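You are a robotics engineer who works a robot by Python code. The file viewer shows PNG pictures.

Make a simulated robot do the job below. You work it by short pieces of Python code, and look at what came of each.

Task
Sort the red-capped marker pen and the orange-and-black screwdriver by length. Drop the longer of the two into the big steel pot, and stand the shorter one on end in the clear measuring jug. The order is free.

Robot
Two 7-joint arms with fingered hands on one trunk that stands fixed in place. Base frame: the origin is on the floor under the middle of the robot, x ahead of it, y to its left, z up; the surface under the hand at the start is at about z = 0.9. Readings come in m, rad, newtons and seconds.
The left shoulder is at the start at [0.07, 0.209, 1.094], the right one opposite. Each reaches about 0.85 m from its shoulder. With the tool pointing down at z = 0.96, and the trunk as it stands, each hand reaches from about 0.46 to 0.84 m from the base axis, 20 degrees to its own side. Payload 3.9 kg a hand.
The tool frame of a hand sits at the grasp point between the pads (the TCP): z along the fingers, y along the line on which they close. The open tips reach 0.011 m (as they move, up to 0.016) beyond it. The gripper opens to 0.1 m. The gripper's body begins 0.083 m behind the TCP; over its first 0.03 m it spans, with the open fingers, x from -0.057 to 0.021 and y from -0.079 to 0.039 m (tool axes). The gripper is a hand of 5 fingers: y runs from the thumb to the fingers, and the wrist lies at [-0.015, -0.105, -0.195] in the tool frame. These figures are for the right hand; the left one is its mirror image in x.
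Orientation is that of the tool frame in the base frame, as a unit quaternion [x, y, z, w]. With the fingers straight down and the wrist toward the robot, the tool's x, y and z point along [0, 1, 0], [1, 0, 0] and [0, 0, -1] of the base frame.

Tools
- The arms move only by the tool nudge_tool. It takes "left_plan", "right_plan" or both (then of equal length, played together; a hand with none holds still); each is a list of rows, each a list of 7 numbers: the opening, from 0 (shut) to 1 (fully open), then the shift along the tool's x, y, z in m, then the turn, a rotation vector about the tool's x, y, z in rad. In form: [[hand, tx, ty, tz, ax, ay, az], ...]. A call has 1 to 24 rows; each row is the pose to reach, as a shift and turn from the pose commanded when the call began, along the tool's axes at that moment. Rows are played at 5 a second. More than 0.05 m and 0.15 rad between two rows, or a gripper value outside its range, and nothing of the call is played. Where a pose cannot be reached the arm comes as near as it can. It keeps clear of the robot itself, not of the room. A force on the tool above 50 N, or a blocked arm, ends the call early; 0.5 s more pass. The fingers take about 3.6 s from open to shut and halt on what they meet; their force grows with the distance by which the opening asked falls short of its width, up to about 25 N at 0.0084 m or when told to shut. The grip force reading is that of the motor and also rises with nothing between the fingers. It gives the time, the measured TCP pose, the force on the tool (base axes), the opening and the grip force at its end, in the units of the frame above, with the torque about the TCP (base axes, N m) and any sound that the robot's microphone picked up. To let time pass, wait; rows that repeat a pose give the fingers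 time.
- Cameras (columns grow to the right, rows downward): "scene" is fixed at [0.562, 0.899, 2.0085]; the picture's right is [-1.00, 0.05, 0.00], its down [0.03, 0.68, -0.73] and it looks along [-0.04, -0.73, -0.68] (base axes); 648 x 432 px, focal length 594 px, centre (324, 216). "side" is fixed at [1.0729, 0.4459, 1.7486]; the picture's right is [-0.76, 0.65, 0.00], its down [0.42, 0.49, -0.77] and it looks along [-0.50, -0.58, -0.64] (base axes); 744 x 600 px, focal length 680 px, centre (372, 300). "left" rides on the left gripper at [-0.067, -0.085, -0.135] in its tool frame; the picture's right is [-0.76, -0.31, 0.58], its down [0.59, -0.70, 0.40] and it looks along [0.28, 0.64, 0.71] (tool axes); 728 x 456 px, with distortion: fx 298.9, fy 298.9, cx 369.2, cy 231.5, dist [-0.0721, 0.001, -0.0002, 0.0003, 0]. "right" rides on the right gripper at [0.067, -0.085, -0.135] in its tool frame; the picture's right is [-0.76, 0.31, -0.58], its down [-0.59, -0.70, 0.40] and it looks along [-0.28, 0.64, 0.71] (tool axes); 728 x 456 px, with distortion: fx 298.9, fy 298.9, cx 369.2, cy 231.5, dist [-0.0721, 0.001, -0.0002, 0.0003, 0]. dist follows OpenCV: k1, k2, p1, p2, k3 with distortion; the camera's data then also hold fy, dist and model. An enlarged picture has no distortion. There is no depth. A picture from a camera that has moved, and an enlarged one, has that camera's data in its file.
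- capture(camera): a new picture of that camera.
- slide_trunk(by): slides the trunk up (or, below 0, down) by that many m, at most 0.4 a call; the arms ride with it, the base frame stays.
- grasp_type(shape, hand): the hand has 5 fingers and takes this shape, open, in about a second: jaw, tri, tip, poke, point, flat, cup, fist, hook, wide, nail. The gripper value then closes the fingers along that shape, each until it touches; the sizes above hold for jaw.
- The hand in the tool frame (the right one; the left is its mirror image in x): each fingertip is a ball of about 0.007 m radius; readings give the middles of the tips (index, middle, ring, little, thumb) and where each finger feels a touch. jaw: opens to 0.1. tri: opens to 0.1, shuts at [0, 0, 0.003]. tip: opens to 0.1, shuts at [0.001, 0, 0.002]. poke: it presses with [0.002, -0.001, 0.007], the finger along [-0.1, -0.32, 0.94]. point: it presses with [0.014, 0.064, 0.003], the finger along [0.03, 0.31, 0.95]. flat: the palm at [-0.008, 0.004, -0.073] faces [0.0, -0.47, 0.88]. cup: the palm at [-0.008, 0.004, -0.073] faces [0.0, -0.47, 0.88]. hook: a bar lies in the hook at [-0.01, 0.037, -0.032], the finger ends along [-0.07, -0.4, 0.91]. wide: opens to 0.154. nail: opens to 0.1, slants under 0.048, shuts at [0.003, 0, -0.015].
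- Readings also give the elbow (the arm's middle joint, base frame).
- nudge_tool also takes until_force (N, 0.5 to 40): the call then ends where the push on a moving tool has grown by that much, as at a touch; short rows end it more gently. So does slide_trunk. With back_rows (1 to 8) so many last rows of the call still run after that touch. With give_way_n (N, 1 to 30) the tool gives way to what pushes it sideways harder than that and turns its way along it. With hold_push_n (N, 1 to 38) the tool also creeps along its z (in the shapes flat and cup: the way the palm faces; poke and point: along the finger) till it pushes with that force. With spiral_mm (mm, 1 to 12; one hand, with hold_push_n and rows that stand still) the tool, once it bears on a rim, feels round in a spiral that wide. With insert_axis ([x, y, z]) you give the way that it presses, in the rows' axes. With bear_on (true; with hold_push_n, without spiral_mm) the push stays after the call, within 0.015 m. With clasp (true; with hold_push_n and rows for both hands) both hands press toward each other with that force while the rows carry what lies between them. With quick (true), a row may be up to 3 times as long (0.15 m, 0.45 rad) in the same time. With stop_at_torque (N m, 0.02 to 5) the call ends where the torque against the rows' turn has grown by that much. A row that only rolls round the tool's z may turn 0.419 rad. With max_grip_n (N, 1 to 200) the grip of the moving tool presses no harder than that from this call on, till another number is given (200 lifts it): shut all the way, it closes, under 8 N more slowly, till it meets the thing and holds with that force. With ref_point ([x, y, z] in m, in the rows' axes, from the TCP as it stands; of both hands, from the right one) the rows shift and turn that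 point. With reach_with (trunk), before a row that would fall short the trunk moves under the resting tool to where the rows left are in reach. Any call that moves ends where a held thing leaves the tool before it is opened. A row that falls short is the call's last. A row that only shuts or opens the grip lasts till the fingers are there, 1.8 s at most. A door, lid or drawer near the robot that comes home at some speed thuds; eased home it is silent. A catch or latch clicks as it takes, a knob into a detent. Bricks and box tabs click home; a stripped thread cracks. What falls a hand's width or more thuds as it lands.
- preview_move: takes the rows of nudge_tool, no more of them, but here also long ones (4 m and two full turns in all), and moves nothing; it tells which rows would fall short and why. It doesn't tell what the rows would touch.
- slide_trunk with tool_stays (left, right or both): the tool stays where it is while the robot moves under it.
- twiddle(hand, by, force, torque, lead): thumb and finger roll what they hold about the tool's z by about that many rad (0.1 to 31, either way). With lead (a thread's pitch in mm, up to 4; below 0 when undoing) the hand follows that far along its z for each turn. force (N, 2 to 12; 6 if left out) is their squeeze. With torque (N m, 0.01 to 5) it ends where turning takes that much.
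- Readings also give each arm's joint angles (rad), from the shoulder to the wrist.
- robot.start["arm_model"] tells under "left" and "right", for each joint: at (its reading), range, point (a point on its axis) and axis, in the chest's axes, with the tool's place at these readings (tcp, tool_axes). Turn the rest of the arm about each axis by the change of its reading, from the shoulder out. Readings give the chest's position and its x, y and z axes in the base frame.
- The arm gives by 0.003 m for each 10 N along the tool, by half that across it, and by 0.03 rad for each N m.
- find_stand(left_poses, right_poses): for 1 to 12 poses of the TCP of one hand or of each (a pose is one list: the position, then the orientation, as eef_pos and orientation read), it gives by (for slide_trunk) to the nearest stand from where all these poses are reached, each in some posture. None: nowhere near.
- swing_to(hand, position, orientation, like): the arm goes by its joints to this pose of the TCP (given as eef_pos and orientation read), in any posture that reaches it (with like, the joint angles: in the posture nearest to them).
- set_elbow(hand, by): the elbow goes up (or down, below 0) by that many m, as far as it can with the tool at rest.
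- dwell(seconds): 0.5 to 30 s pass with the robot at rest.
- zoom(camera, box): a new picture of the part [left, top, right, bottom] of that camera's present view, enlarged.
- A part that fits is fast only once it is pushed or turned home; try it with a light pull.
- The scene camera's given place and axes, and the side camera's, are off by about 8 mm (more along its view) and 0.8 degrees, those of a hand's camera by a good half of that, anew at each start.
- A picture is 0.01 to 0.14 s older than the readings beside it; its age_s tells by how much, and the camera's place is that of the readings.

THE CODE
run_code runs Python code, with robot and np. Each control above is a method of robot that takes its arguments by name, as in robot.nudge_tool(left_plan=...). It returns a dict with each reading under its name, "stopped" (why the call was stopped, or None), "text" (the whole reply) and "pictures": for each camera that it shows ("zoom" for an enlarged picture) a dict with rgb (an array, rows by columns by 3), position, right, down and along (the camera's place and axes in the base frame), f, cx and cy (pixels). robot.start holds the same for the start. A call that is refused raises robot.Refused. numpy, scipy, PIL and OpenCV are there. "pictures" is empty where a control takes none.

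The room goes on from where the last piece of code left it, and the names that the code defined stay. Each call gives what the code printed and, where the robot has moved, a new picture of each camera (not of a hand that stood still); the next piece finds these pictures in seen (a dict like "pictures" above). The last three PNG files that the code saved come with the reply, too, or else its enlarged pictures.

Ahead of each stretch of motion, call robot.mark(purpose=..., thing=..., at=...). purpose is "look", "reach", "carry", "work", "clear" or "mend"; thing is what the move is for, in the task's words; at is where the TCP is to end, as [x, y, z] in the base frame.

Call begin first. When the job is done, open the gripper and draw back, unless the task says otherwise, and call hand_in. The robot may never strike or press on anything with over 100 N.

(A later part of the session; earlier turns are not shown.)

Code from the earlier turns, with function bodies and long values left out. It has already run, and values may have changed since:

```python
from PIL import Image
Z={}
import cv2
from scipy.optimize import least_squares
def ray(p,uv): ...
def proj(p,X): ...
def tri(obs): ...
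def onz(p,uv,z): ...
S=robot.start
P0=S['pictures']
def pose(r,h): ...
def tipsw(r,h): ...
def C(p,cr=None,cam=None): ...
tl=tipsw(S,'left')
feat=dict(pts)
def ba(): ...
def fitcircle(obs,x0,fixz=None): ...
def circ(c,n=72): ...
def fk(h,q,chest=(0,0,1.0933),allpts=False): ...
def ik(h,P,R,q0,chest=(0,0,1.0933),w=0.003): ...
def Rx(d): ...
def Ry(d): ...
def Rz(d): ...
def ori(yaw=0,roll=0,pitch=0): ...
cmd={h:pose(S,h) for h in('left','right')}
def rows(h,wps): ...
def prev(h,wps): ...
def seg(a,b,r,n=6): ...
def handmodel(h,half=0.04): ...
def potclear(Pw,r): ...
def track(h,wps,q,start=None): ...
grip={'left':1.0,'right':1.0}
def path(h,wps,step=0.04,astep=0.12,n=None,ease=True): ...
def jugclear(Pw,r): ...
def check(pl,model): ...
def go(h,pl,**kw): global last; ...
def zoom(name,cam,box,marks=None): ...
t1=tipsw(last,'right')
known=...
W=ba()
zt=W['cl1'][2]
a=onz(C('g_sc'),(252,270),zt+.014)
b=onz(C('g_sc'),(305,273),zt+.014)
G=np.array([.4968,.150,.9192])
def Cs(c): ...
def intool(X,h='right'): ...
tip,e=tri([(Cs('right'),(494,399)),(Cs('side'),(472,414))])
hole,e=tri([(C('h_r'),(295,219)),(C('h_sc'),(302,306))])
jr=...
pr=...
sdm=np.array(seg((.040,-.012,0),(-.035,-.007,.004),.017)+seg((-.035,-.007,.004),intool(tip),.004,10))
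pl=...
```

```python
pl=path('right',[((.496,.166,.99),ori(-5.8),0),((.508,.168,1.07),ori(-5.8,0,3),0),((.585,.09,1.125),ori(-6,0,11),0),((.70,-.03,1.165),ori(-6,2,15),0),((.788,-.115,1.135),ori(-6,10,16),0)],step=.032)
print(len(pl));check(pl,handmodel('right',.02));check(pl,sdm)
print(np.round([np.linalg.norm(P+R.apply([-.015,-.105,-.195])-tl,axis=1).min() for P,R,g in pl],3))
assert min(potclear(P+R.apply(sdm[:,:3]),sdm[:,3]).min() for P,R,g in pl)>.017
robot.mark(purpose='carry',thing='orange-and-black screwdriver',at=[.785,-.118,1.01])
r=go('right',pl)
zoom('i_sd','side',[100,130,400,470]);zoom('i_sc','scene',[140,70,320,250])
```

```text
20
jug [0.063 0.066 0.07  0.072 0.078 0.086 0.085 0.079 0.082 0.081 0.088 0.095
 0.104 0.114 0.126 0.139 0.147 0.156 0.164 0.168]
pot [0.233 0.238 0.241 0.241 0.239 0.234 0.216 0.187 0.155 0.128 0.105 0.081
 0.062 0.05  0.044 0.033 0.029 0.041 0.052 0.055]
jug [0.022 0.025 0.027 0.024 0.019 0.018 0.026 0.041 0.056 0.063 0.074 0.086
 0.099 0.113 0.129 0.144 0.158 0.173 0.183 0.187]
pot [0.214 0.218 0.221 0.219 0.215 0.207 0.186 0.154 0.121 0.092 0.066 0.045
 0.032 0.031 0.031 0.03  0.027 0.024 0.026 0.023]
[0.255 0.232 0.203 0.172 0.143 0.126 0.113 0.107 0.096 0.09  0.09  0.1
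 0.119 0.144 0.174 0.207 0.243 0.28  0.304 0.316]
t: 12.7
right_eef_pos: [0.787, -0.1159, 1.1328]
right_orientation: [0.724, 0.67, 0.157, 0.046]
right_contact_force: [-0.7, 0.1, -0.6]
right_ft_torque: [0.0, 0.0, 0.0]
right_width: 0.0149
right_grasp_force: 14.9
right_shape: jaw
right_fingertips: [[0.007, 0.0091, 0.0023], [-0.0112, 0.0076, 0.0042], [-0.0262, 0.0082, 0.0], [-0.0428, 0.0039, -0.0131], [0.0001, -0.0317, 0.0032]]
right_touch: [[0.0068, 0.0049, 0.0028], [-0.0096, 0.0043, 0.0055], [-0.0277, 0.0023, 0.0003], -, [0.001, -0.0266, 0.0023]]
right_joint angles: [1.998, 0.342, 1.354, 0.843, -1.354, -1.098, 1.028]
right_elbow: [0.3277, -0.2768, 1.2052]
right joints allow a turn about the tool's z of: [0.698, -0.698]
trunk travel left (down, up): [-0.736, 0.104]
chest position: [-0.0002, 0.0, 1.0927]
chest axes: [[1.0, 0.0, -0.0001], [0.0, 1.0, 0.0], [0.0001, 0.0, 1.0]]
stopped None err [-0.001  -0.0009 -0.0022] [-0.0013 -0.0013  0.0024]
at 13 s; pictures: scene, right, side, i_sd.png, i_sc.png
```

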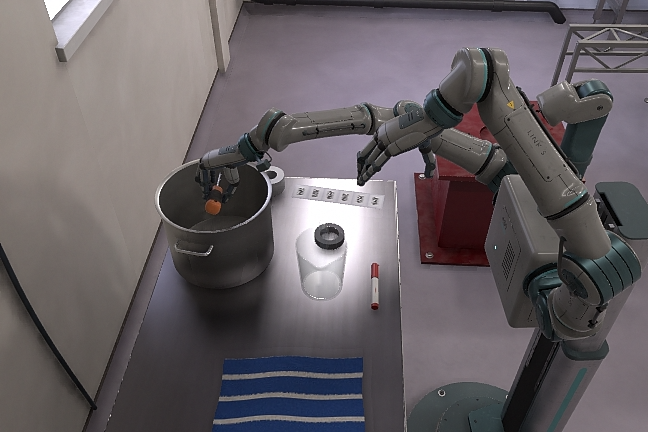

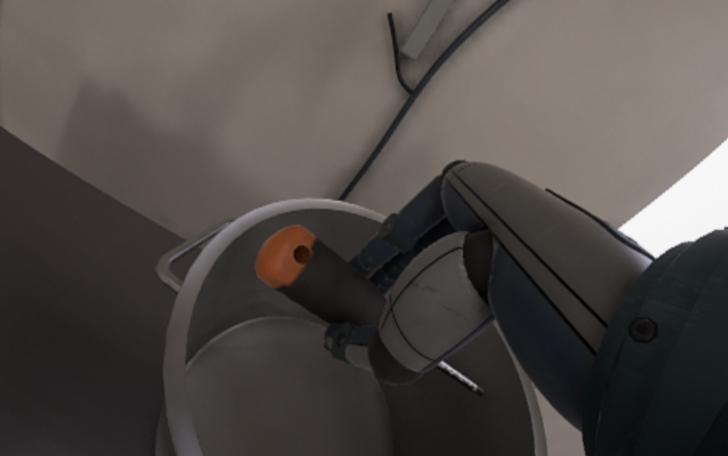

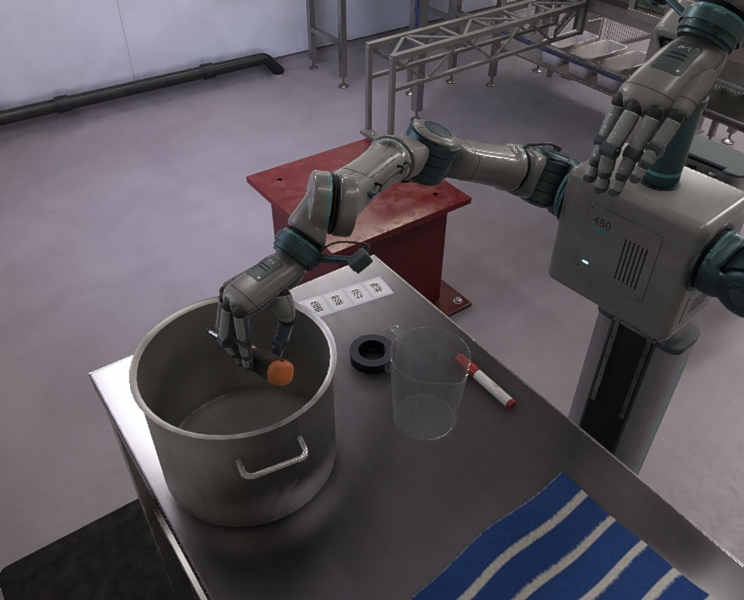

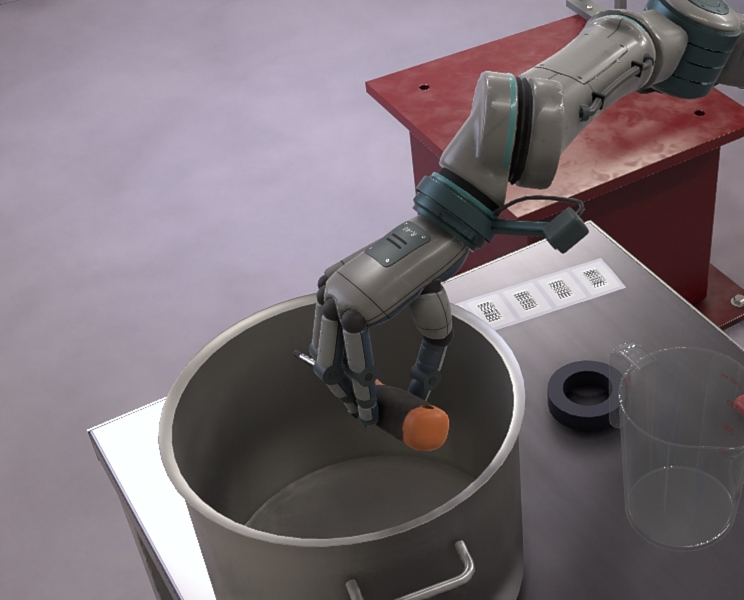

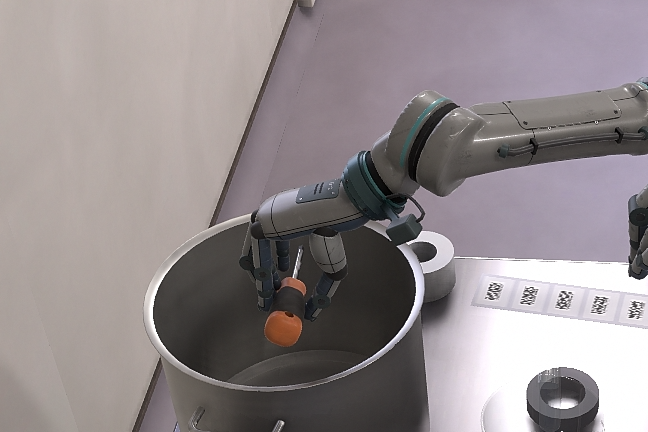

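```python
for n,a,b in(('tip',(293,351),(301,247)),('cam',(566,230),(404,229)),('cuff',(455,209),(374,187)),('w',(517,130),(422,125)),('wlow',(535,170),(445,178))):
    X,e=tri([(C('i_sd'),a),(C('i_sc'),b)]);print(n,X,e,intool(X),np.linalg.norm(X-Z['i_sd']['position'])/Z['i_sd']['f'])
    if n=='tip': tipT=intool(X)
def overlay(name,model,h='right'):
    p,R=pose(last,h);q=C(name);im=np.array(q['rgb']).astype(np.uint8).copy()
    for s in model:
        X=p+R.apply(s[:3]);u,v=proj(q,X);rr=q['f']*s[3]/((X-q['position'])@q['along'])
        cv2.circle(im,(int(u),int(v)),int(rr),(0,255,0),1)
    Image.fromarray(im).save(name+'_ov.png')
overlay('i_sd',handmodel('right',.02));overlay('i_sc',handmodel('right',.02))
sdm=np.array(seg((.040,-.012,0),(-.035,-.007,.004),.017)+seg((-.035,-.007,.004),tipT,.004,10))
pl=path('right',[((.788,-.119,1.07),ori(-6,14,8),0),((.787,-.121,1.005),ori(-6,16,2),0)],step=.022)
print(len(pl));check(pl,handmodel('right',.04));check(pl,sdm)
prev('right',pl)
```

```text
tip [ 0.7818 -0.2543  1.0888] [0.0014 0.0014] [-0.1438 -0.0036  0.0203] 0.0008381974272612948
cam [ 0.6558 -0.059   1.2622] [0.0004 0.0004] [ 0.0706 -0.0952 -0.1522] 0.0006802676046566552
cuff [ 0.6873 -0.1442  1.2458] [0.002 0.002] [-0.0144 -0.0612 -0.1398] 0.0007220010331726983
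w [ 0.6405 -0.1333  1.3081] [0.0069 0.0069] [ 0.0042 -0.0897 -0.2107] 0.0007058660009569564
wlow [ 0.6227 -0.1339  1.259 ] [0.0001 0.0001] [-0.0055 -0.1203 -0.1696] 0.0007357944947968188
8
jug [0.165 0.158 0.151 0.145 0.142 0.132 0.125 0.122]
pot [0.047 0.043 0.039 0.039 0.032 0.019 0.011 0.009]
jug [0.184 0.178 0.173 0.169 0.167 0.168 0.169 0.169]
pot [0.024 0.019 0.019 0.02  0.021 0.022 0.022 0.023]
every row is in reach
right fingertips at the last pose, as now bent (base frame): [[0.796, -0.115, 1.003], [0.793, -0.132, 0.997], [0.792, -0.148, 0.996], [0.785, -0.167, 1.004], [0.755, -0.118, 1.0]]
at 13 s; pictures: scene, side, i_sd_ov.png, i_sc_ov.png
```

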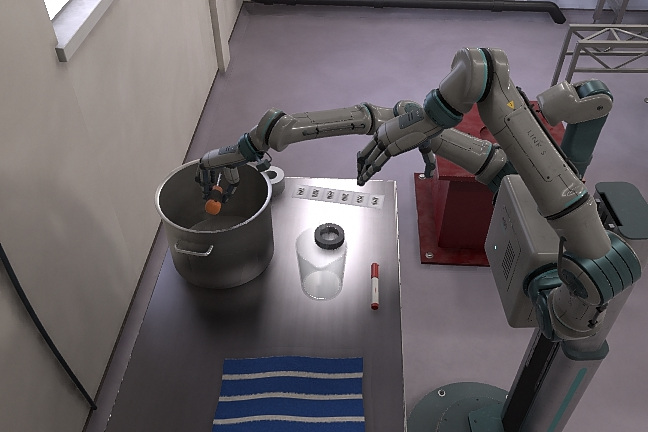

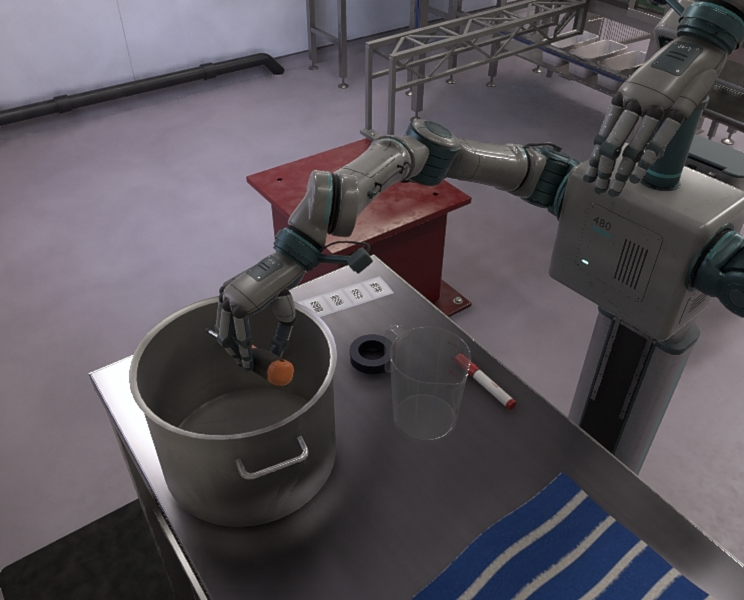

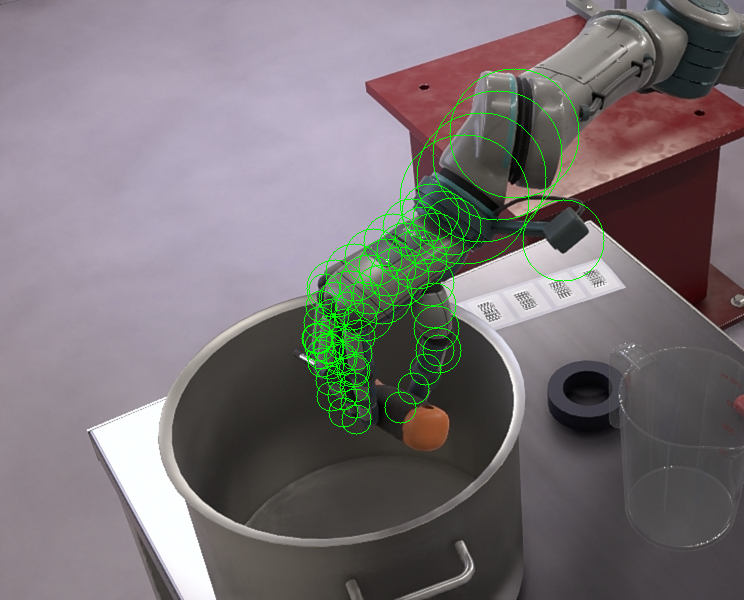

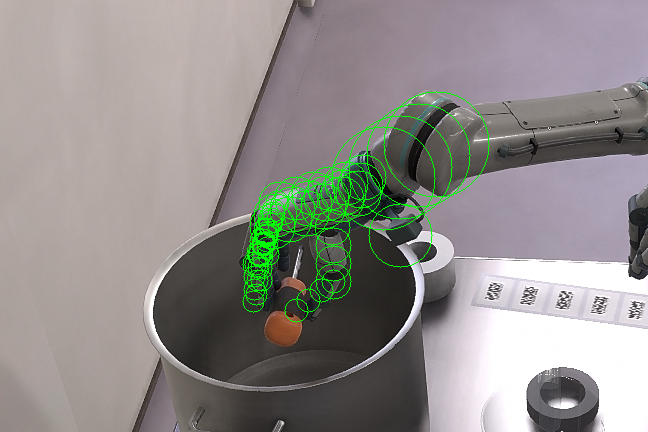

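```python
E=np.array([.788,-.119,1.004]);RE=ori(-6,16,1.5)
pl=path('right',[((.788,-.116,1.07),ori(-6,14,8),0),(E,RE,0)],step=.022)
r=go('right',pl)
if not r['stopped'] and np.linalg.norm(r['right_contact_force'])<4:
    robot.mark(purpose='clear',thing='orange-and-black screwdriver',at=list(map(float,E)))
    r=go('right',[(E,RE,.55)])
zoom('j_sd','side',[100,220,400,540])
```

```text
t: 14.8
right_eef_pos: [0.788, -0.118, 1.0018]
right_orientation: [0.735, 0.664, 0.11, -0.084]
right_contact_force: [-0.3, -0.2, -1.0]
right_ft_torque: [-0.01, 0.02, 0.02]
right_width: 0.0159
right_grasp_force: 15.5
right_shape: jaw
right_fingertips: [[0.0051, 0.0101, 0.0033], [-0.0123, 0.0079, 0.0043], [-0.027, 0.0068, -0.0009], [-0.0428, 0.0039, -0.0131], [0.0009, -0.0312, 0.003]]
right_touch: [[0.0047, 0.0045, 0.0029], [-0.0104, 0.0024, 0.0049], [-0.0266, 0.0015, 0.0013], -, [0.001, -0.0256, 0.0013]]
right_joint angles: [1.778, 0.311, 1.401, 0.686, -1.171, -1.11, 0.895]
right_elbow: [0.3444, -0.2697, 1.1484]
right joints allow a turn about the tool's z of: [0.524, -0.524]
trunk travel left (down, up): [-0.736, 0.104]
chest position: [0.0001, 0.0014, 1.0951]
chest axes: [[1.0, 0.0, -0.0002], [0.0, 1.0, -0.0001], [0.0002, 0.0001, 1.0]]
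stopped None err [ 0.      0.001  -0.0022] [-0.0021  0.0038  0.0001]
t: 16.1
right_eef_pos: [0.7879, -0.1181, 1.002]
right_orientation: [0.734, 0.664, 0.111, -0.084]
right_contact_force: [1.0, -0.5, -0.3]
right_mean force: [-0.01, 0.07, -0.4]
right_ft_torque: [-0.01, 0.03, -0.01]
right_width: 0.0542
right_grasp_force: 0.1
right_shape: jaw
right_fingertips: [[0.0044, 0.0346, 0.0039], [-0.0106, 0.0349, 0.0043], [-0.0286, 0.0349, 0.0011], [-0.0426, 0.0358, -0.0133], [-0.0009, -0.0358, 0.0032]]
right_joint angles: [1.778, 0.309, 1.401, 0.686, -1.173, -1.112, 0.895]
right_elbow: [0.3444, -0.2697, 1.1484]
right joints allow a turn about the tool's z of: [0.524, -0.524]
trunk travel left (down, up): [-0.736, 0.104]
chest position: [-0.0001, 0.0013, 1.0951]
chest axes: [[1.0, 0.0, 0.0], [0.0, 1.0, 0.0], [0.0, 0.0, 1.0]]
stopped None err [-0.0001  0.0009 -0.002 ] [-0.0006  0.0021  0.0013]
at 16 s; pictures: scene, right, side, j_sd.png
```

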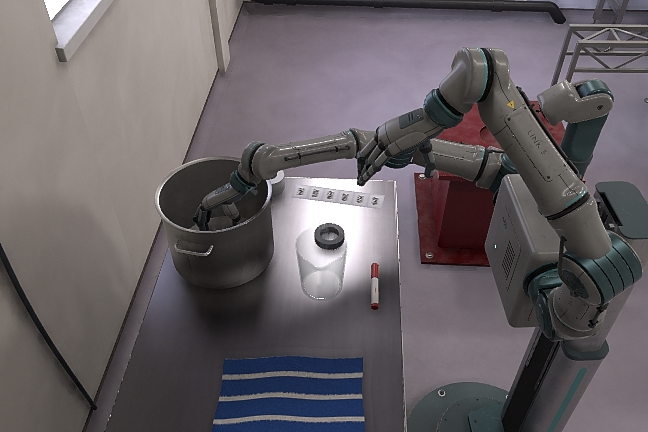

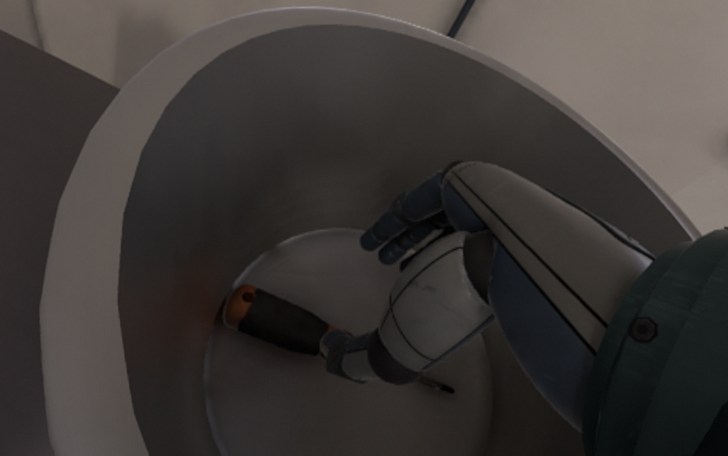

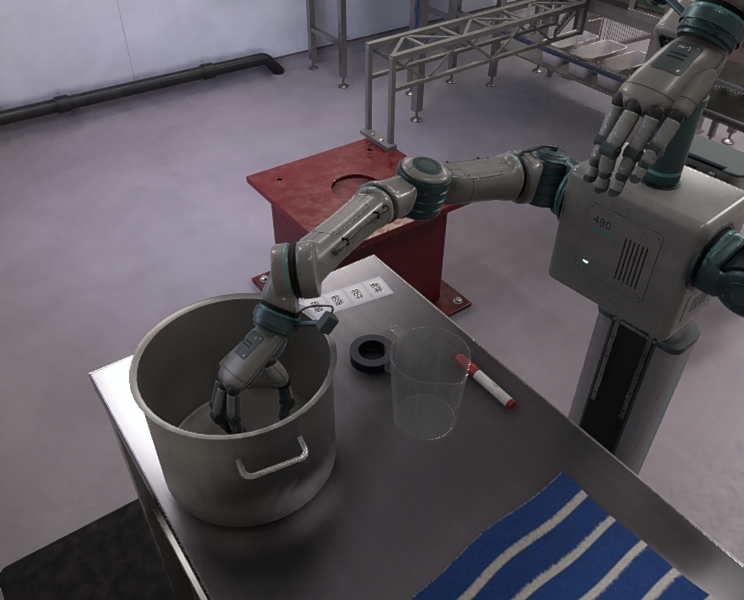

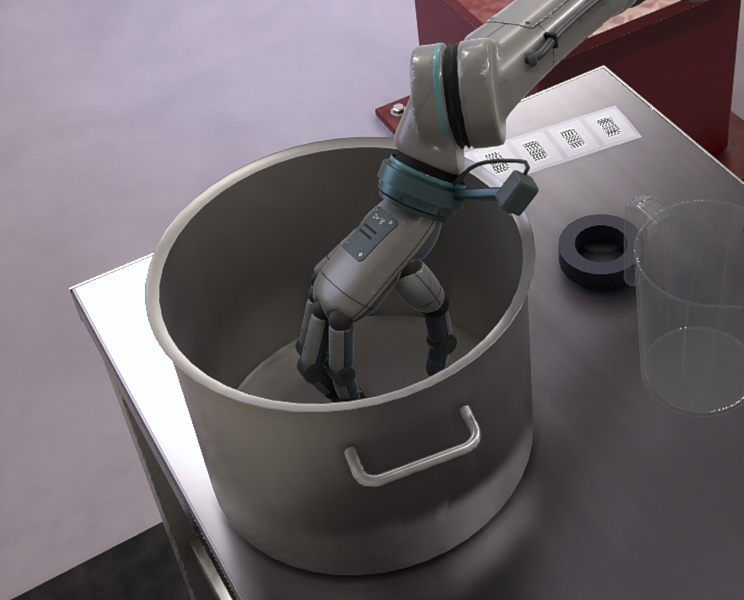

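```python
pl1=path('right',[((.788,-.119,1.075),ori(-6,16,8),.55),((.76,-.12,1.155),ori(-6,18,13),.6),((.60,-.115,1.195),ori(-6,27,7),.8),((.402,-.105,1.21),ori(-5.4,35,0),1.0)],step=.04)
print(len(pl1));check(pl1,handmodel('right',.045))
m=handmodel('right',.045)
assert min(potclear(P+R.apply(m[:,:3]),m[:,3]).min() for P,R,g in pl1)>.008
pv=robot.preview_move(right_plan=rows('right',pl1));print(pv['text'])
assert 'every row is in reach' in pv['text']
robot.mark(purpose='reach',thing='red-capped marker pen',at=[.405,-.082,.913])
r=go('right',pl1)
r=robot.grasp_type(shape='tip',hand='right');last=r;grip['right']=1.0;print(r['text'])
zoom('k_sd','side',[430,90,620,270]);zoom('k_r','right',[270,130,560,430]);
```

```text
15
jug [0.131 0.143 0.149 0.152 0.15  0.139 0.127 0.123 0.127 0.133 0.139 0.139
 0.143 0.148 0.15 ]
pot [0.017 0.035 0.04  0.038 0.039 0.038 0.053 0.066 0.067 0.085 0.113 0.145
 0.18  0.203 0.214]
every row is in reach
right fingertips at the last pose, as now bent (base frame): [[0.437, -0.103, 1.208], [0.436, -0.116, 1.199], [0.434, -0.131, 1.192], [0.433, -0.152, 1.195], [0.366, -0.101, 1.206]]
t: 19.5
right_eef_pos: [0.401, -0.1066, 1.208]
right_orientation: [0.707, 0.641, 0.222, -0.201]
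right_contact_force: [0.8, -0.1, -0.4]
right_ft_torque: [-0.03, -0.01, -0.02]
right_width: 0.0998
right_grasp_force: 0.1
right_shape: jaw
right_fingertips: [[0.0057, 0.0548, 0.0004], [-0.0112, 0.0569, 0.0035], [-0.0263, 0.0571, 0.0014], [-0.0424, 0.0529, -0.0211], [-0.0007, -0.058, 0.0027]]
right_joint angles: [2.506, 1.255, 1.524, 2.19, -0.77, -1.548, 1.838]
right_elbow: [0.1395, -0.4757, 1.1901]
right joints allow a turn about the tool's z of: [1.222, -5.76]
trunk travel left (down, up): [-0.736, 0.104]
chest position: [-0.0003, 0.0012, 1.0954]
chest axes: [[1.0, 0.0, 0.0002], [0.0, 1.0, 0.0001], [-0.0002, -0.0001, 1.0]]
stopped None err [-0.001  -0.0016 -0.002 ] [-0.0027 -0.0001 -0.0037]
t: 20.4
left_eef_pos: [0.4172, 0.1182, 1.3812]
left_orientation: [0.725, 0.689, 0.0, 0.0]
left_contact_force: [0.3, 0.5, 0.1]
left_ft_torque: [-0.02, 0.03, -0.02]
left_width: 0.0998
left_grasp_force: 0.0
left_shape: jaw
left_fingertips: [[-0.0059, 0.0555, -0.0001], [0.0107, 0.0566, 0.0038], [0.0282, 0.0583, 0.0], [0.0438, 0.0526, -0.0203], [0.0008, -0.0567, 0.0027]]
left_joint angles: [2.96, 0.487, 1.108, 1.246, -0.199, -2.105, 1.335]
left_elbow: [0.1308, 0.3205, 1.356]
right_eef_pos: [0.4011, -0.1067, 1.2091]
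right_orientation: [0.706, 0.642, 0.22, -0.201]
right_contact_force: [-1.2, 0.0, 0.2]
right_ft_torque: [0.0, -0.01, -0.02]
right_width: 0.0997
right_grasp_force: 0.0
right_shape: tip
right_fingertips: [[0.0007, 0.0546, 0.0002], [-0.0089, -0.0091, -0.0258], [-0.0237, -0.0156, -0.0366], [-0.0349, -0.0125, -0.0401], [0.0008, -0.0569, 0.0029]]
right_joint angles: [2.506, 1.253, 1.524, 2.189, -0.768, -1.548, 1.836]
right_elbow: [0.1395, -0.4757, 1.1901]
trunk travel left (down, up): [-0.736, 0.104]
chest position: [-0.0001, 0.0013, 1.0954]
chest axes: [[1.0, 0.0, 0.0], [0.0, 1.0, 0.0], [0.0, 0.0, 1.0]]
at 20 s; pictures: scene, right, side, k_sd.png, k_r.png
```

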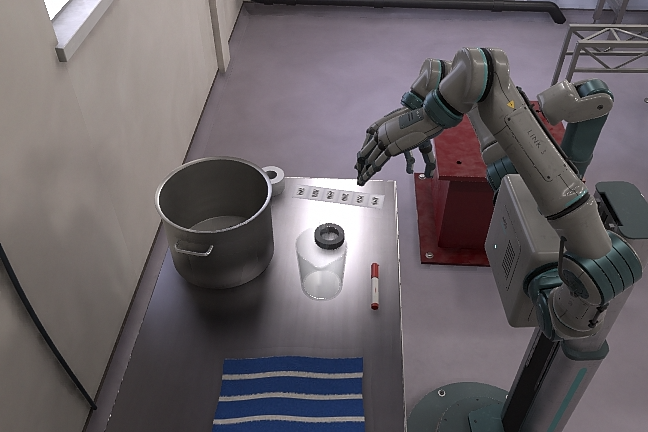

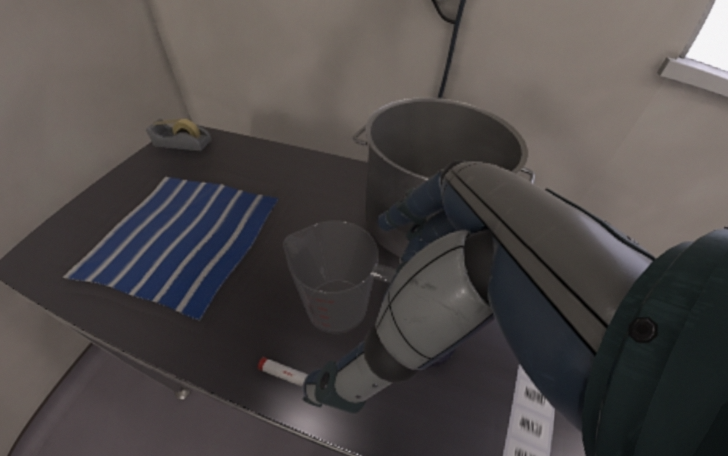

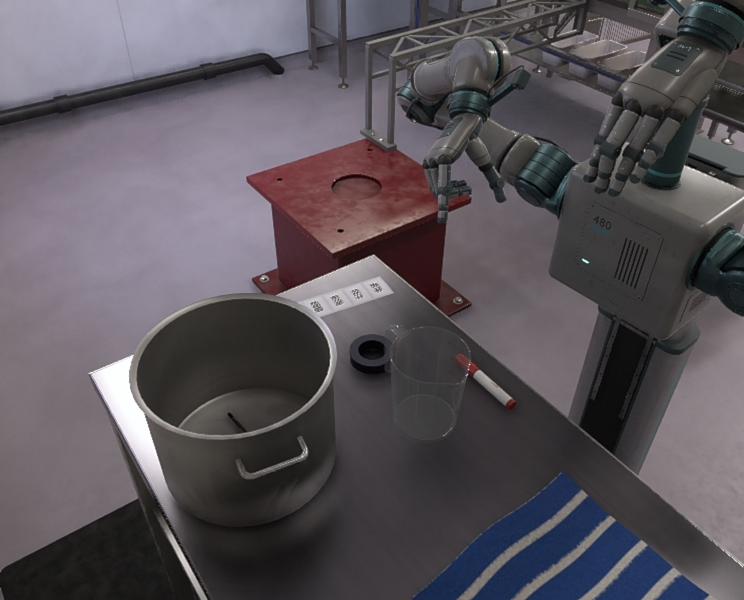

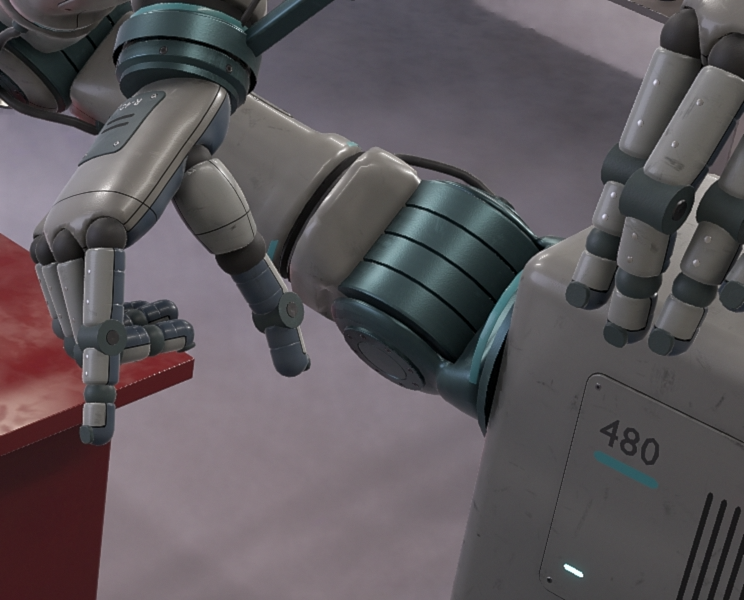

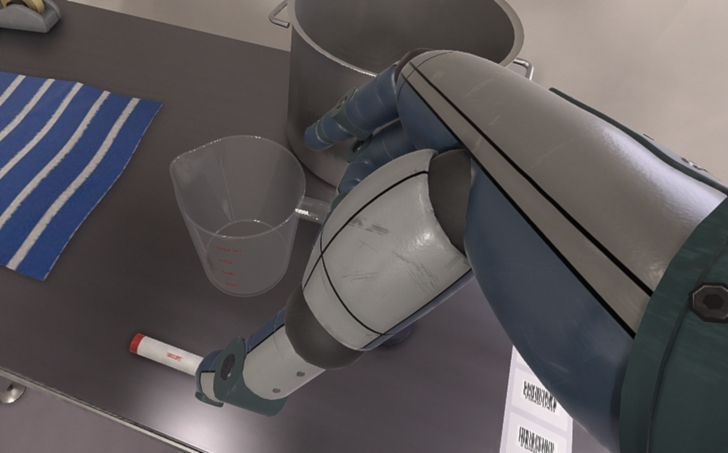

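```python
pb4=pose(last,'right')[0]
r=robot.slide_trunk(by=-0.22);last=r;print(r['text'])
cmd['right']=(cmd['right'][0]+[0,0,-.22],cmd['right'][1])
cmd['left']=pose(r,'left')
t2=tipsw(last,'right');r2=last
def zoomat(name,cam,X,half,marks=None):
    p=robot.capture(camera=cam)['pictures'][cam];u,v=proj(C(p,cam=cam),np.array(X));Hh,Ww=np.array(p['rgb']).shape[:2]
    hx=half*Ww/Hh
    zoom(name,cam,[max(u-hx,0),max(v-half,0),min(u+hx,Ww),min(v+half,Hh)],marks)
mk=[W['pen_end'],W['pen_cap'],W['pen_logo'],t2[0],t2[4]]
zoomat('m_r','right',(.41,-.03,.93),100,mk);zoomat('m_l','left',(.41,-.07,.96),80,mk);zoomat('m_sd','side',(.41,-.08,.97),70,mk)
```

```text
t: 23.6
left_eef_pos: [0.4163, 0.1183, 1.1623]
left_orientation: [0.725, 0.689, 0.0, 0.0]
left_contact_force: [-0.2, 0.2, -0.1]
left_ft_torque: [-0.02, -0.01, -0.03]
left_width: 0.0998
left_grasp_force: 0.0
left_shape: jaw
left_fingertips: [[-0.0059, 0.0555, -0.0001], [0.0107, 0.0566, 0.0038], [0.0282, 0.0583, 0.0], [0.0438, 0.0526, -0.0203], [0.0008, -0.0567, 0.0027]]
left_joint angles: [2.96, 0.487, 1.11, 1.243, -0.197, -2.108, 1.337]
left_elbow: [0.134, 0.3202, 1.1347]
right_eef_pos: [0.4011, -0.1061, 0.9898]
right_orientation: [0.706, 0.642, 0.22, -0.201]
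right_contact_force: [0.0, -0.5, -0.5]
right_ft_torque: [-0.02, 0.0, 0.02]
right_width: 0.0997
right_grasp_force: 0.0
right_shape: tip
right_fingertips: [[0.0007, 0.0546, 0.0002], [-0.0089, -0.0119, -0.0319], [-0.0232, -0.0169, -0.0408], [-0.0341, -0.0149, -0.0493], [0.0005, -0.0576, 0.0038]]
right_joint angles: [2.494, 1.251, 1.538, 2.185, -0.766, -1.555, 1.84]
right_elbow: [0.1418, -0.4711, 0.9674]
trunk travel left (down, up): [-0.516, 0.324]
chest position: [-0.0003, 0.0006, 0.8749]
chest axes: [[1.0, 0.0, 0.0002], [0.0, 1.0, -0.0001], [-0.0002, 0.0001, 1.0]]
m_r [250.8 187.7]
m_r [552.2 291.6]
m_r [340.8 213.5]
m_r [633.9  61.7]
m_r [486.6 408. ]
m_l [131.9 423.1]
m_l [487.2 250.9]
m_l [243.2 367. ]
m_l [420.9  27.2]
m_l [842.8 293.5]
m_sd [576.2 582.5]
m_sd [342.6 377.9]
m_sd [496.9 495.4]
m_sd [238.6 273.1]
m_sd [457.2 173. ]
at 24 s; pictures: scene, right, left, side, m_r.png, m_l.png, m_sd.png
```

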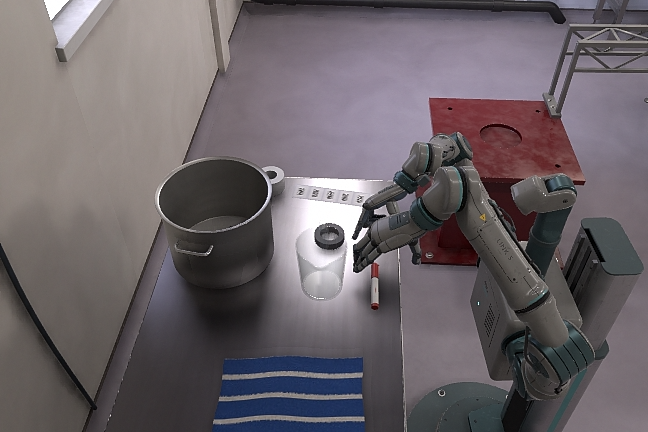

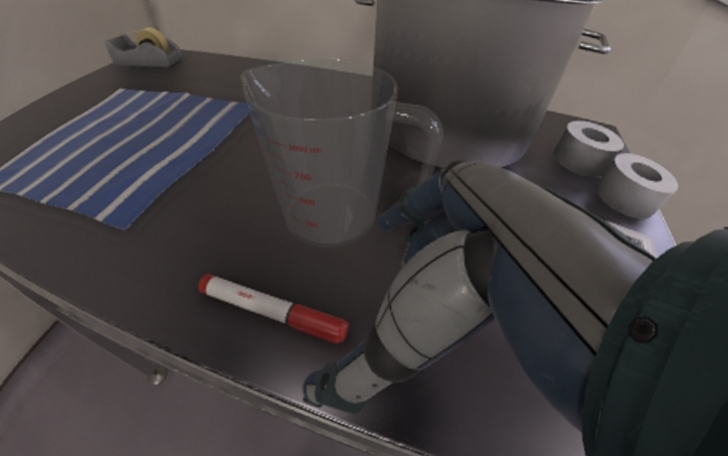

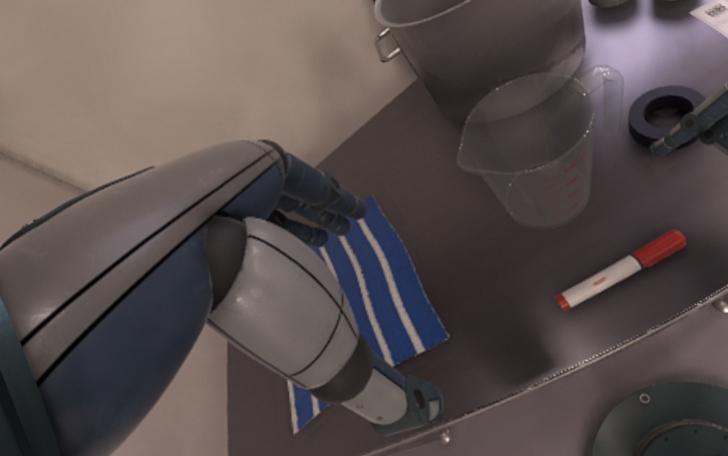

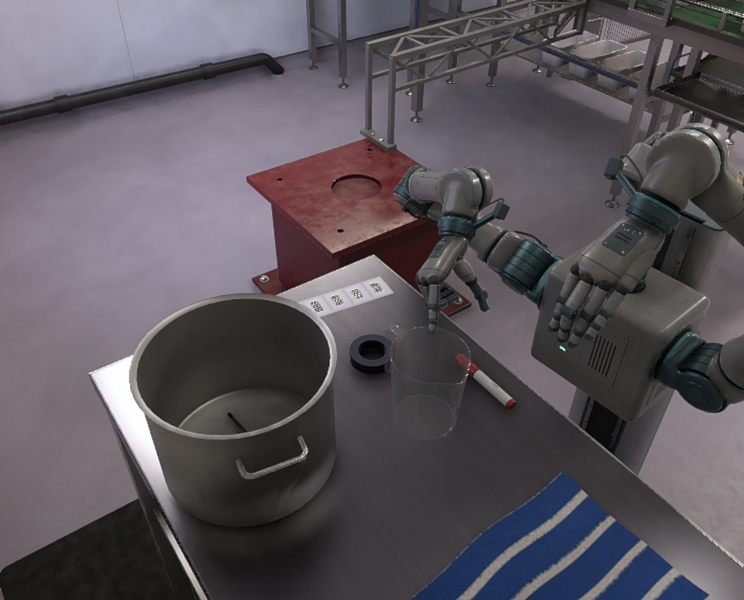

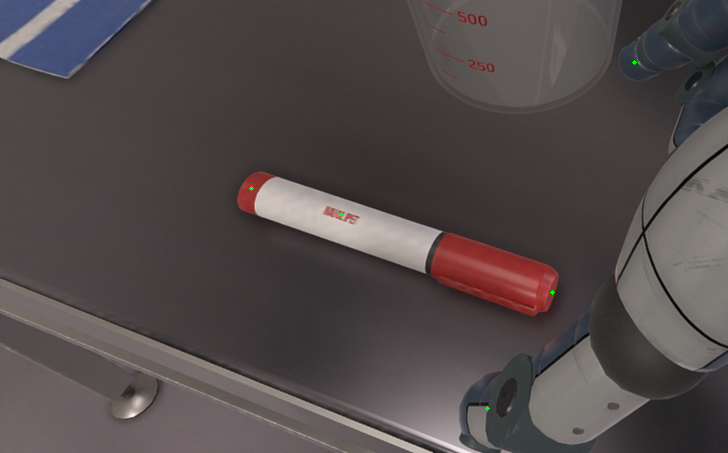

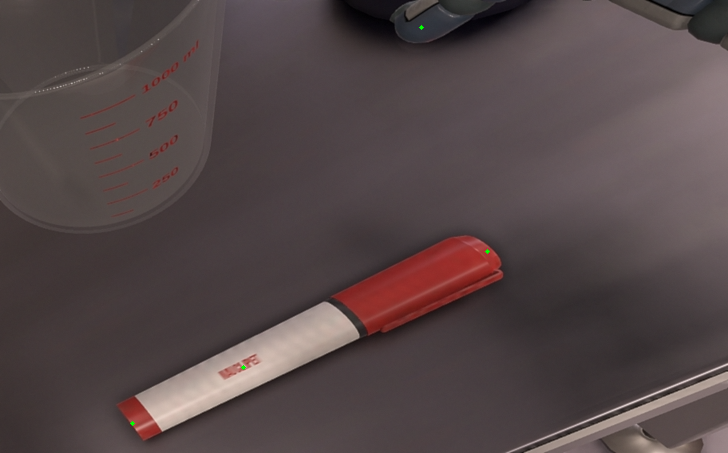

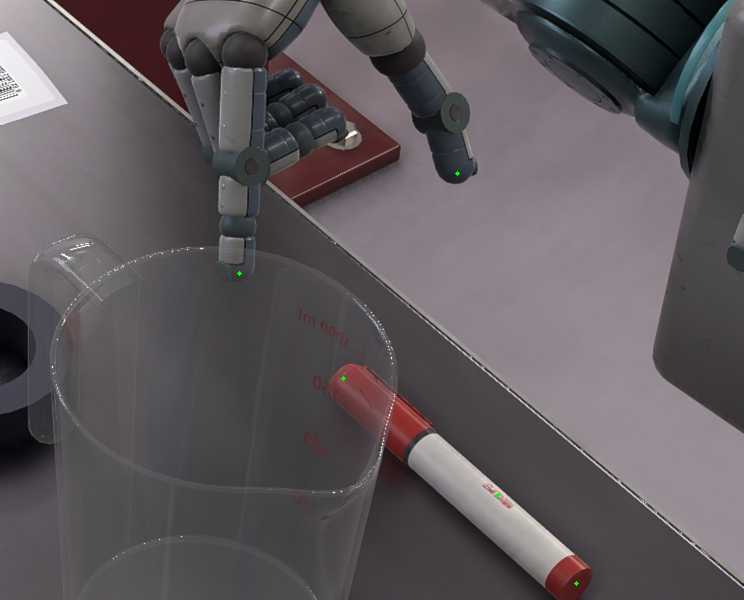

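```python
feat['pen_logo']=feat['pen_logo']+[('m_r',(341,214.5)),('m_l',(239,366.5))]
feat['pen_cap']=feat['pen_cap']+[('m_r',(551,294))]
feat['cl1']=feat['cl1']+[('m_r',(69,77))]
known+=[('m_l',(418,24),t2[0]),('m_r',(637,62),t2[0]),('m_sd',(237,267),t2[0]),('m_sd',(455,165),t2[4])]
W=ba()
def fitcyl(obs,a0,b0,r0):
    # silhouette points: rays are tangent to the cylinder
    a0=np.array(a0);b0=np.array(b0);d=(b0-a0)/np.linalg.norm(b0-a0)
    u=np.cross(d,[.3,.2,.9] if abs(d[2])<.7 else [1,0,0]);u/=np.linalg.norm(u);v=np.cross(d,u)
    def ab(x): return a0+x[0]*u+x[1]*v,b0+x[2]*u+x[3]*v
    def res(x):
        a,b=ab(x);dd=(b-a)/np.linalg.norm(b-a);out=[]
        for p,uv,k in obs:
            o,w=ray(C(p),uv);n=np.cross(w,dd);n/=np.linalg.norm(n);out.append(abs((o-a)@n)-x[4+k])
        return np.r_[out,.05*(x[4:]-r0)]
    s=least_squares(res,np.r_[0,0,0,0,r0],x_scale=.001);a,b=ab(s.x);print('axis',a,b,'r',s.x[4:],'res',np.abs(s.fun).max());return a,b
pa,pb_=fitcyl([('m_r',(280,178),0),('m_r',(265,218),0),('m_r',(438,230),0),('m_r',(420,271),0),('m_r',(460,236),1),('m_r',(535,261),1),
 ('m_l',(145,392),0),('m_l',(170,427),0),('m_l',(318,304),0),('m_l',(352,341),0),('m_l',(345,289),1),('m_l',(440,242),1),
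 ('m_sd',(440,437),0),('m_sd',(412,468),0),('m_sd',(570,551),0),('m_sd',(541,583),0),('m_sd',(350,413),1),('pen_sc',(297,200),0),('pen_sc',(348,200),0),('pen_sc',(297,330),0),('pen_sc',(350,330),0),('pen_sc',(295,110),1)],W['pen_cap'],W['pen_end'],[.0085,.0093])
print('yaw',np.degrees(np.arctan2(-(pb_-pa)[0],(pb_-pa)[1])))
pL,RL=pose(S,'left')
for n,a,b in(('lit MCP',(237,228),(612,92)),('lit PIP',(172,305),(490,275)),('ring MCP',(198,192),(487,75)),('ring PIP',(133,290),(362,312)),('mid MCP',(178,152),(366,48)),('mid PIP',(88,256),(232,288))):
    X,e=tri([(C('fl_sc'),a),(C('fl_sd'),b)]);print(n,RL.inv().apply(X-pL),e)
print(r2['right_fingertips'])
zoomat('n_sc','scene',(.41,-.13,1.03),45);zoomat('n_sd','side',(.41,-.13,1.03),50)
```

```text
scene [-0.0017 -0.0079 -0.0052 -0.0066 -0.0108 -0.0098]
side [-0.0032  0.0001  0.0006 -0.0038  0.0081 -0.0033]
left [ 0.0003  0.0027  0.0143 -0.0042 -0.0079 -0.0016]
right [ 0.0044  0.0002 -0.0042 -0.0028 -0.0019 -0.0033]
table 0.9025382218181127 0.0012535728562387586 cost 51.42835093263183
sd_tip [0.4809 0.0031 0.905 ] [0.0009 0.0005 0.0008 0.0011 0.0009] [0.0006 0.0007 0.0009]
sd_neck [0.4903 0.103  0.9134] [0.0007 0.0002 0.0009 0.0006] [0.0013 0.0014 0.0024]
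sd_butt [0.5003 0.2052 0.9203] [0.0009 0.0026 0.0021 0.0047] [0.0017 0.0017 0.0029]
sd_hole [0.5029 0.1918 0.9336] [0.0005 0.0005 0.0005 0.0005 0.0007] [0.0006 0.0007 0.001 ]
pen_end [0.4162 0.0391 0.9114] [0.0002 0.0011 0.0001 0.0012] [0.0009 0.001  0.0016]
pen_cap [ 0.4034 -0.0949  0.9109] [0.0013 0.0006 0.002  0.0014 0.0006] [0.001  0.001  0.0018]
pen_ring [ 0.4078 -0.0487  0.9123] [0.0005 0.0014 0.0009 0.001 ] [0.0014 0.0015 0.0026]
pen_logo [ 0.411  -0.0063  0.9188] [0.0002 0.0007 0.0007 0.0004 0.     0.0004] [0.0006 0.0006 0.0008]
T_b1 [ 0.3498 -0.3643  0.903 ] [0.0004 0.0003 0.0006] [0.001  0.0011 0.0013]
T_b2 [ 0.3632 -0.3061  0.9027] [0.0005 0.0002 0.0001 0.0004] [0.0008 0.0009 0.0013]
T_b3 [ 0.5998 -0.4225  0.9032] [0.0014 0.0013 0.0001] [0.001  0.0013 0.0013]
T_b4 [ 0.6152 -0.3667  0.9012] [0.0002 0.0004 0.0003] [0.001  0.0011 0.0013]
corner [ 0.31   -0.4285  0.901 ] [0.0002 0.0002 0.0003] [0.0011 0.0014 0.0018]
cl1 [0.4567 0.1676 0.9021] [0.0008 0.0007 0.001  0.0009 0.0004 0.0014] [0.0006 0.0006 0.0009]
cl2 [0.7589 0.1629 0.9008] [0.0008 0.0003 0.0002 0.0006] [0.0009 0.0009 0.0012]
tape [ 0.5124 -0.1981  0.9213] [0.0014 0.0008 0.0009 0.0029] [0.0007 0.0009 0.0012]
roll [ 0.6714 -0.4119  0.9485] [0.0006 0.0009 0.001 ] [0.0011 0.0015 0.0017]
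axis [ 0.404  -0.095   0.9111] [0.4161 0.0391 0.9099] r [0.0084 0.0088] res 0.0005468334897345082
yaw -5.184644163819851
lit MCP [ 0.0493  0.0195 -0.0802] [0.0006 0.0006]
lit PIP [ 0.0463  0.036  -0.0496] [0.0007 0.0007]
ring MCP [ 0.0317  0.0297 -0.0797] [0.0006 0.0006]
ring PIP [ 0.0297  0.0465 -0.0402] [0.0007 0.0007]
mid MCP [ 0.0107  0.0344 -0.0785] [0.0005 0.0005]
mid PIP [ 0.0118  0.0593 -0.0403] [0.0004 0.0004]
[[0.0007, 0.0546, 0.0002], [-0.0089, -0.0119, -0.0319], [-0.0232, -0.0169, -0.0408], [-0.0341, -0.0149, -0.0493], [0.0005, -0.0576, 0.0038]]
at 24 s; pictures: n_sc.png, n_sd.png
```

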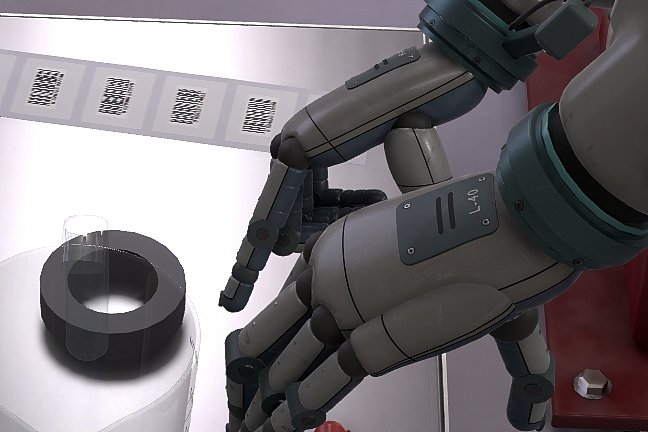

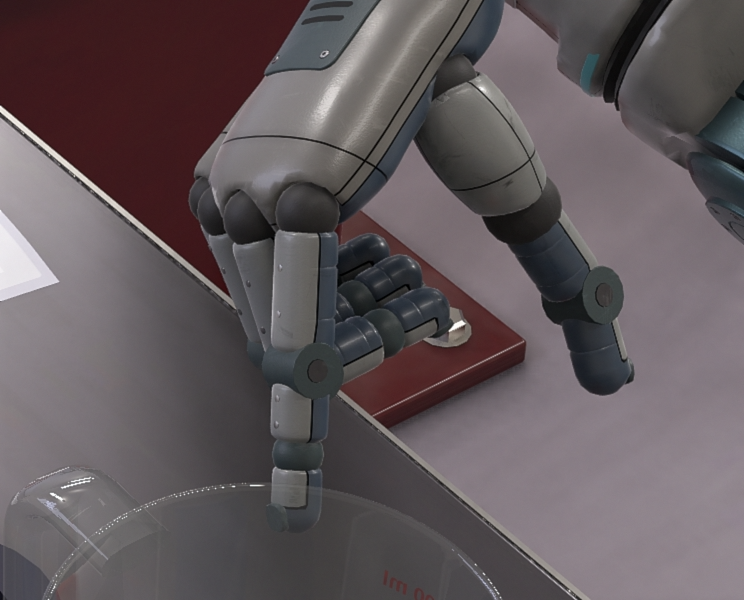

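```python
RP=ori(-5.2,40);GP=np.array([.4045,-.082,.9122])-RP.apply([.001,0,.003]);print(GP)
pl=[(P,R,.36) for P,R,g in path('right',[(GP,RP,.36)],n=10)]
pv=robot.preview_move(right_plan=rows('right',pl));print(pv['text'])
assert 'every row is in reach' in pv['text']
robot.mark(purpose='reach',thing='red-capped marker pen',at=list(map(float,GP)))
r=go('right',pl);t3=tipsw(last,'right');print(t3)
zoomat('o_r','right',(.405,-.07,.915),90,[t3[0],t3[4]]);zoomat('o_l','left',(.405,-.08,.92),45,[t3[0],t3[4]]);zoomat('o_sd','side',(.405,-.08,.93),45,[t3[0],t3[4]])
```

```text
[ 0.4043 -0.0847  0.9139]
every row is in reach
right fingertips at the last pose, as now bent (base frame): [[0.458, -0.09, 0.913], [0.389, -0.112, 0.931], [0.382, -0.129, 0.929], [0.382, -0.142, 0.928], [0.346, -0.079, 0.91]]
t: 26.0
right_eef_pos: [0.4034, -0.0885, 0.9169]
right_orientation: [0.694, 0.636, 0.253, -0.223]
right_contact_force: [0.3, -1.2, 9.9]
right_ft_torque: [-0.46, -0.17, -0.07]
right_width: 0.0391
right_grasp_force: 0.0
right_shape: tip
right_fingertips: [[-0.0001, 0.0261, 0.0041], [-0.0093, -0.0109, -0.0321], [-0.0232, -0.0169, -0.0408], [-0.0331, -0.0156, -0.0494], [0.0001, -0.026, 0.0032]]
right_touch: [-, -, [-0.0354, 0.0222, -0.0294], [-0.0487, 0.0178, -0.0405], -]
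right_joint angles: [2.395, 1.382, 1.445, 2.412, -1.038, -1.29, 1.852]
right_elbow: [0.1287, -0.4856, 0.9336]
right joints allow a turn about the tool's z of: [1.571, -5.585]
trunk travel left (down, up): [-0.516, 0.324]
chest position: [-0.0008, 0.0005, 0.875]
chest axes: [[1.0, 0.0, 0.0009], [0.0, 1.0, 0.0], [-0.0009, 0.0, 1.0]]
stopped None err [-0.0009 -0.0038  0.003 ] [-0.0113 -0.0113 -0.0009]
[[ 0.4297 -0.0884  0.914 ]
 [ 0.3898 -0.1149  0.9357]
 [ 0.3824 -0.1306  0.9335]
 [ 0.3825 -0.1438  0.9339]
 [ 0.3777 -0.084   0.9142]]
o_r [466.6 159.4]
o_r [395.5 337.2]
o_l [284.3 142.5]
o_l [518.  318.7]
o_sd [279.  373.1]
o_sd [429.  290.3]
at 26 s; pictures: scene, right, side, o_r.png, o_l.png, o_sd.png
```

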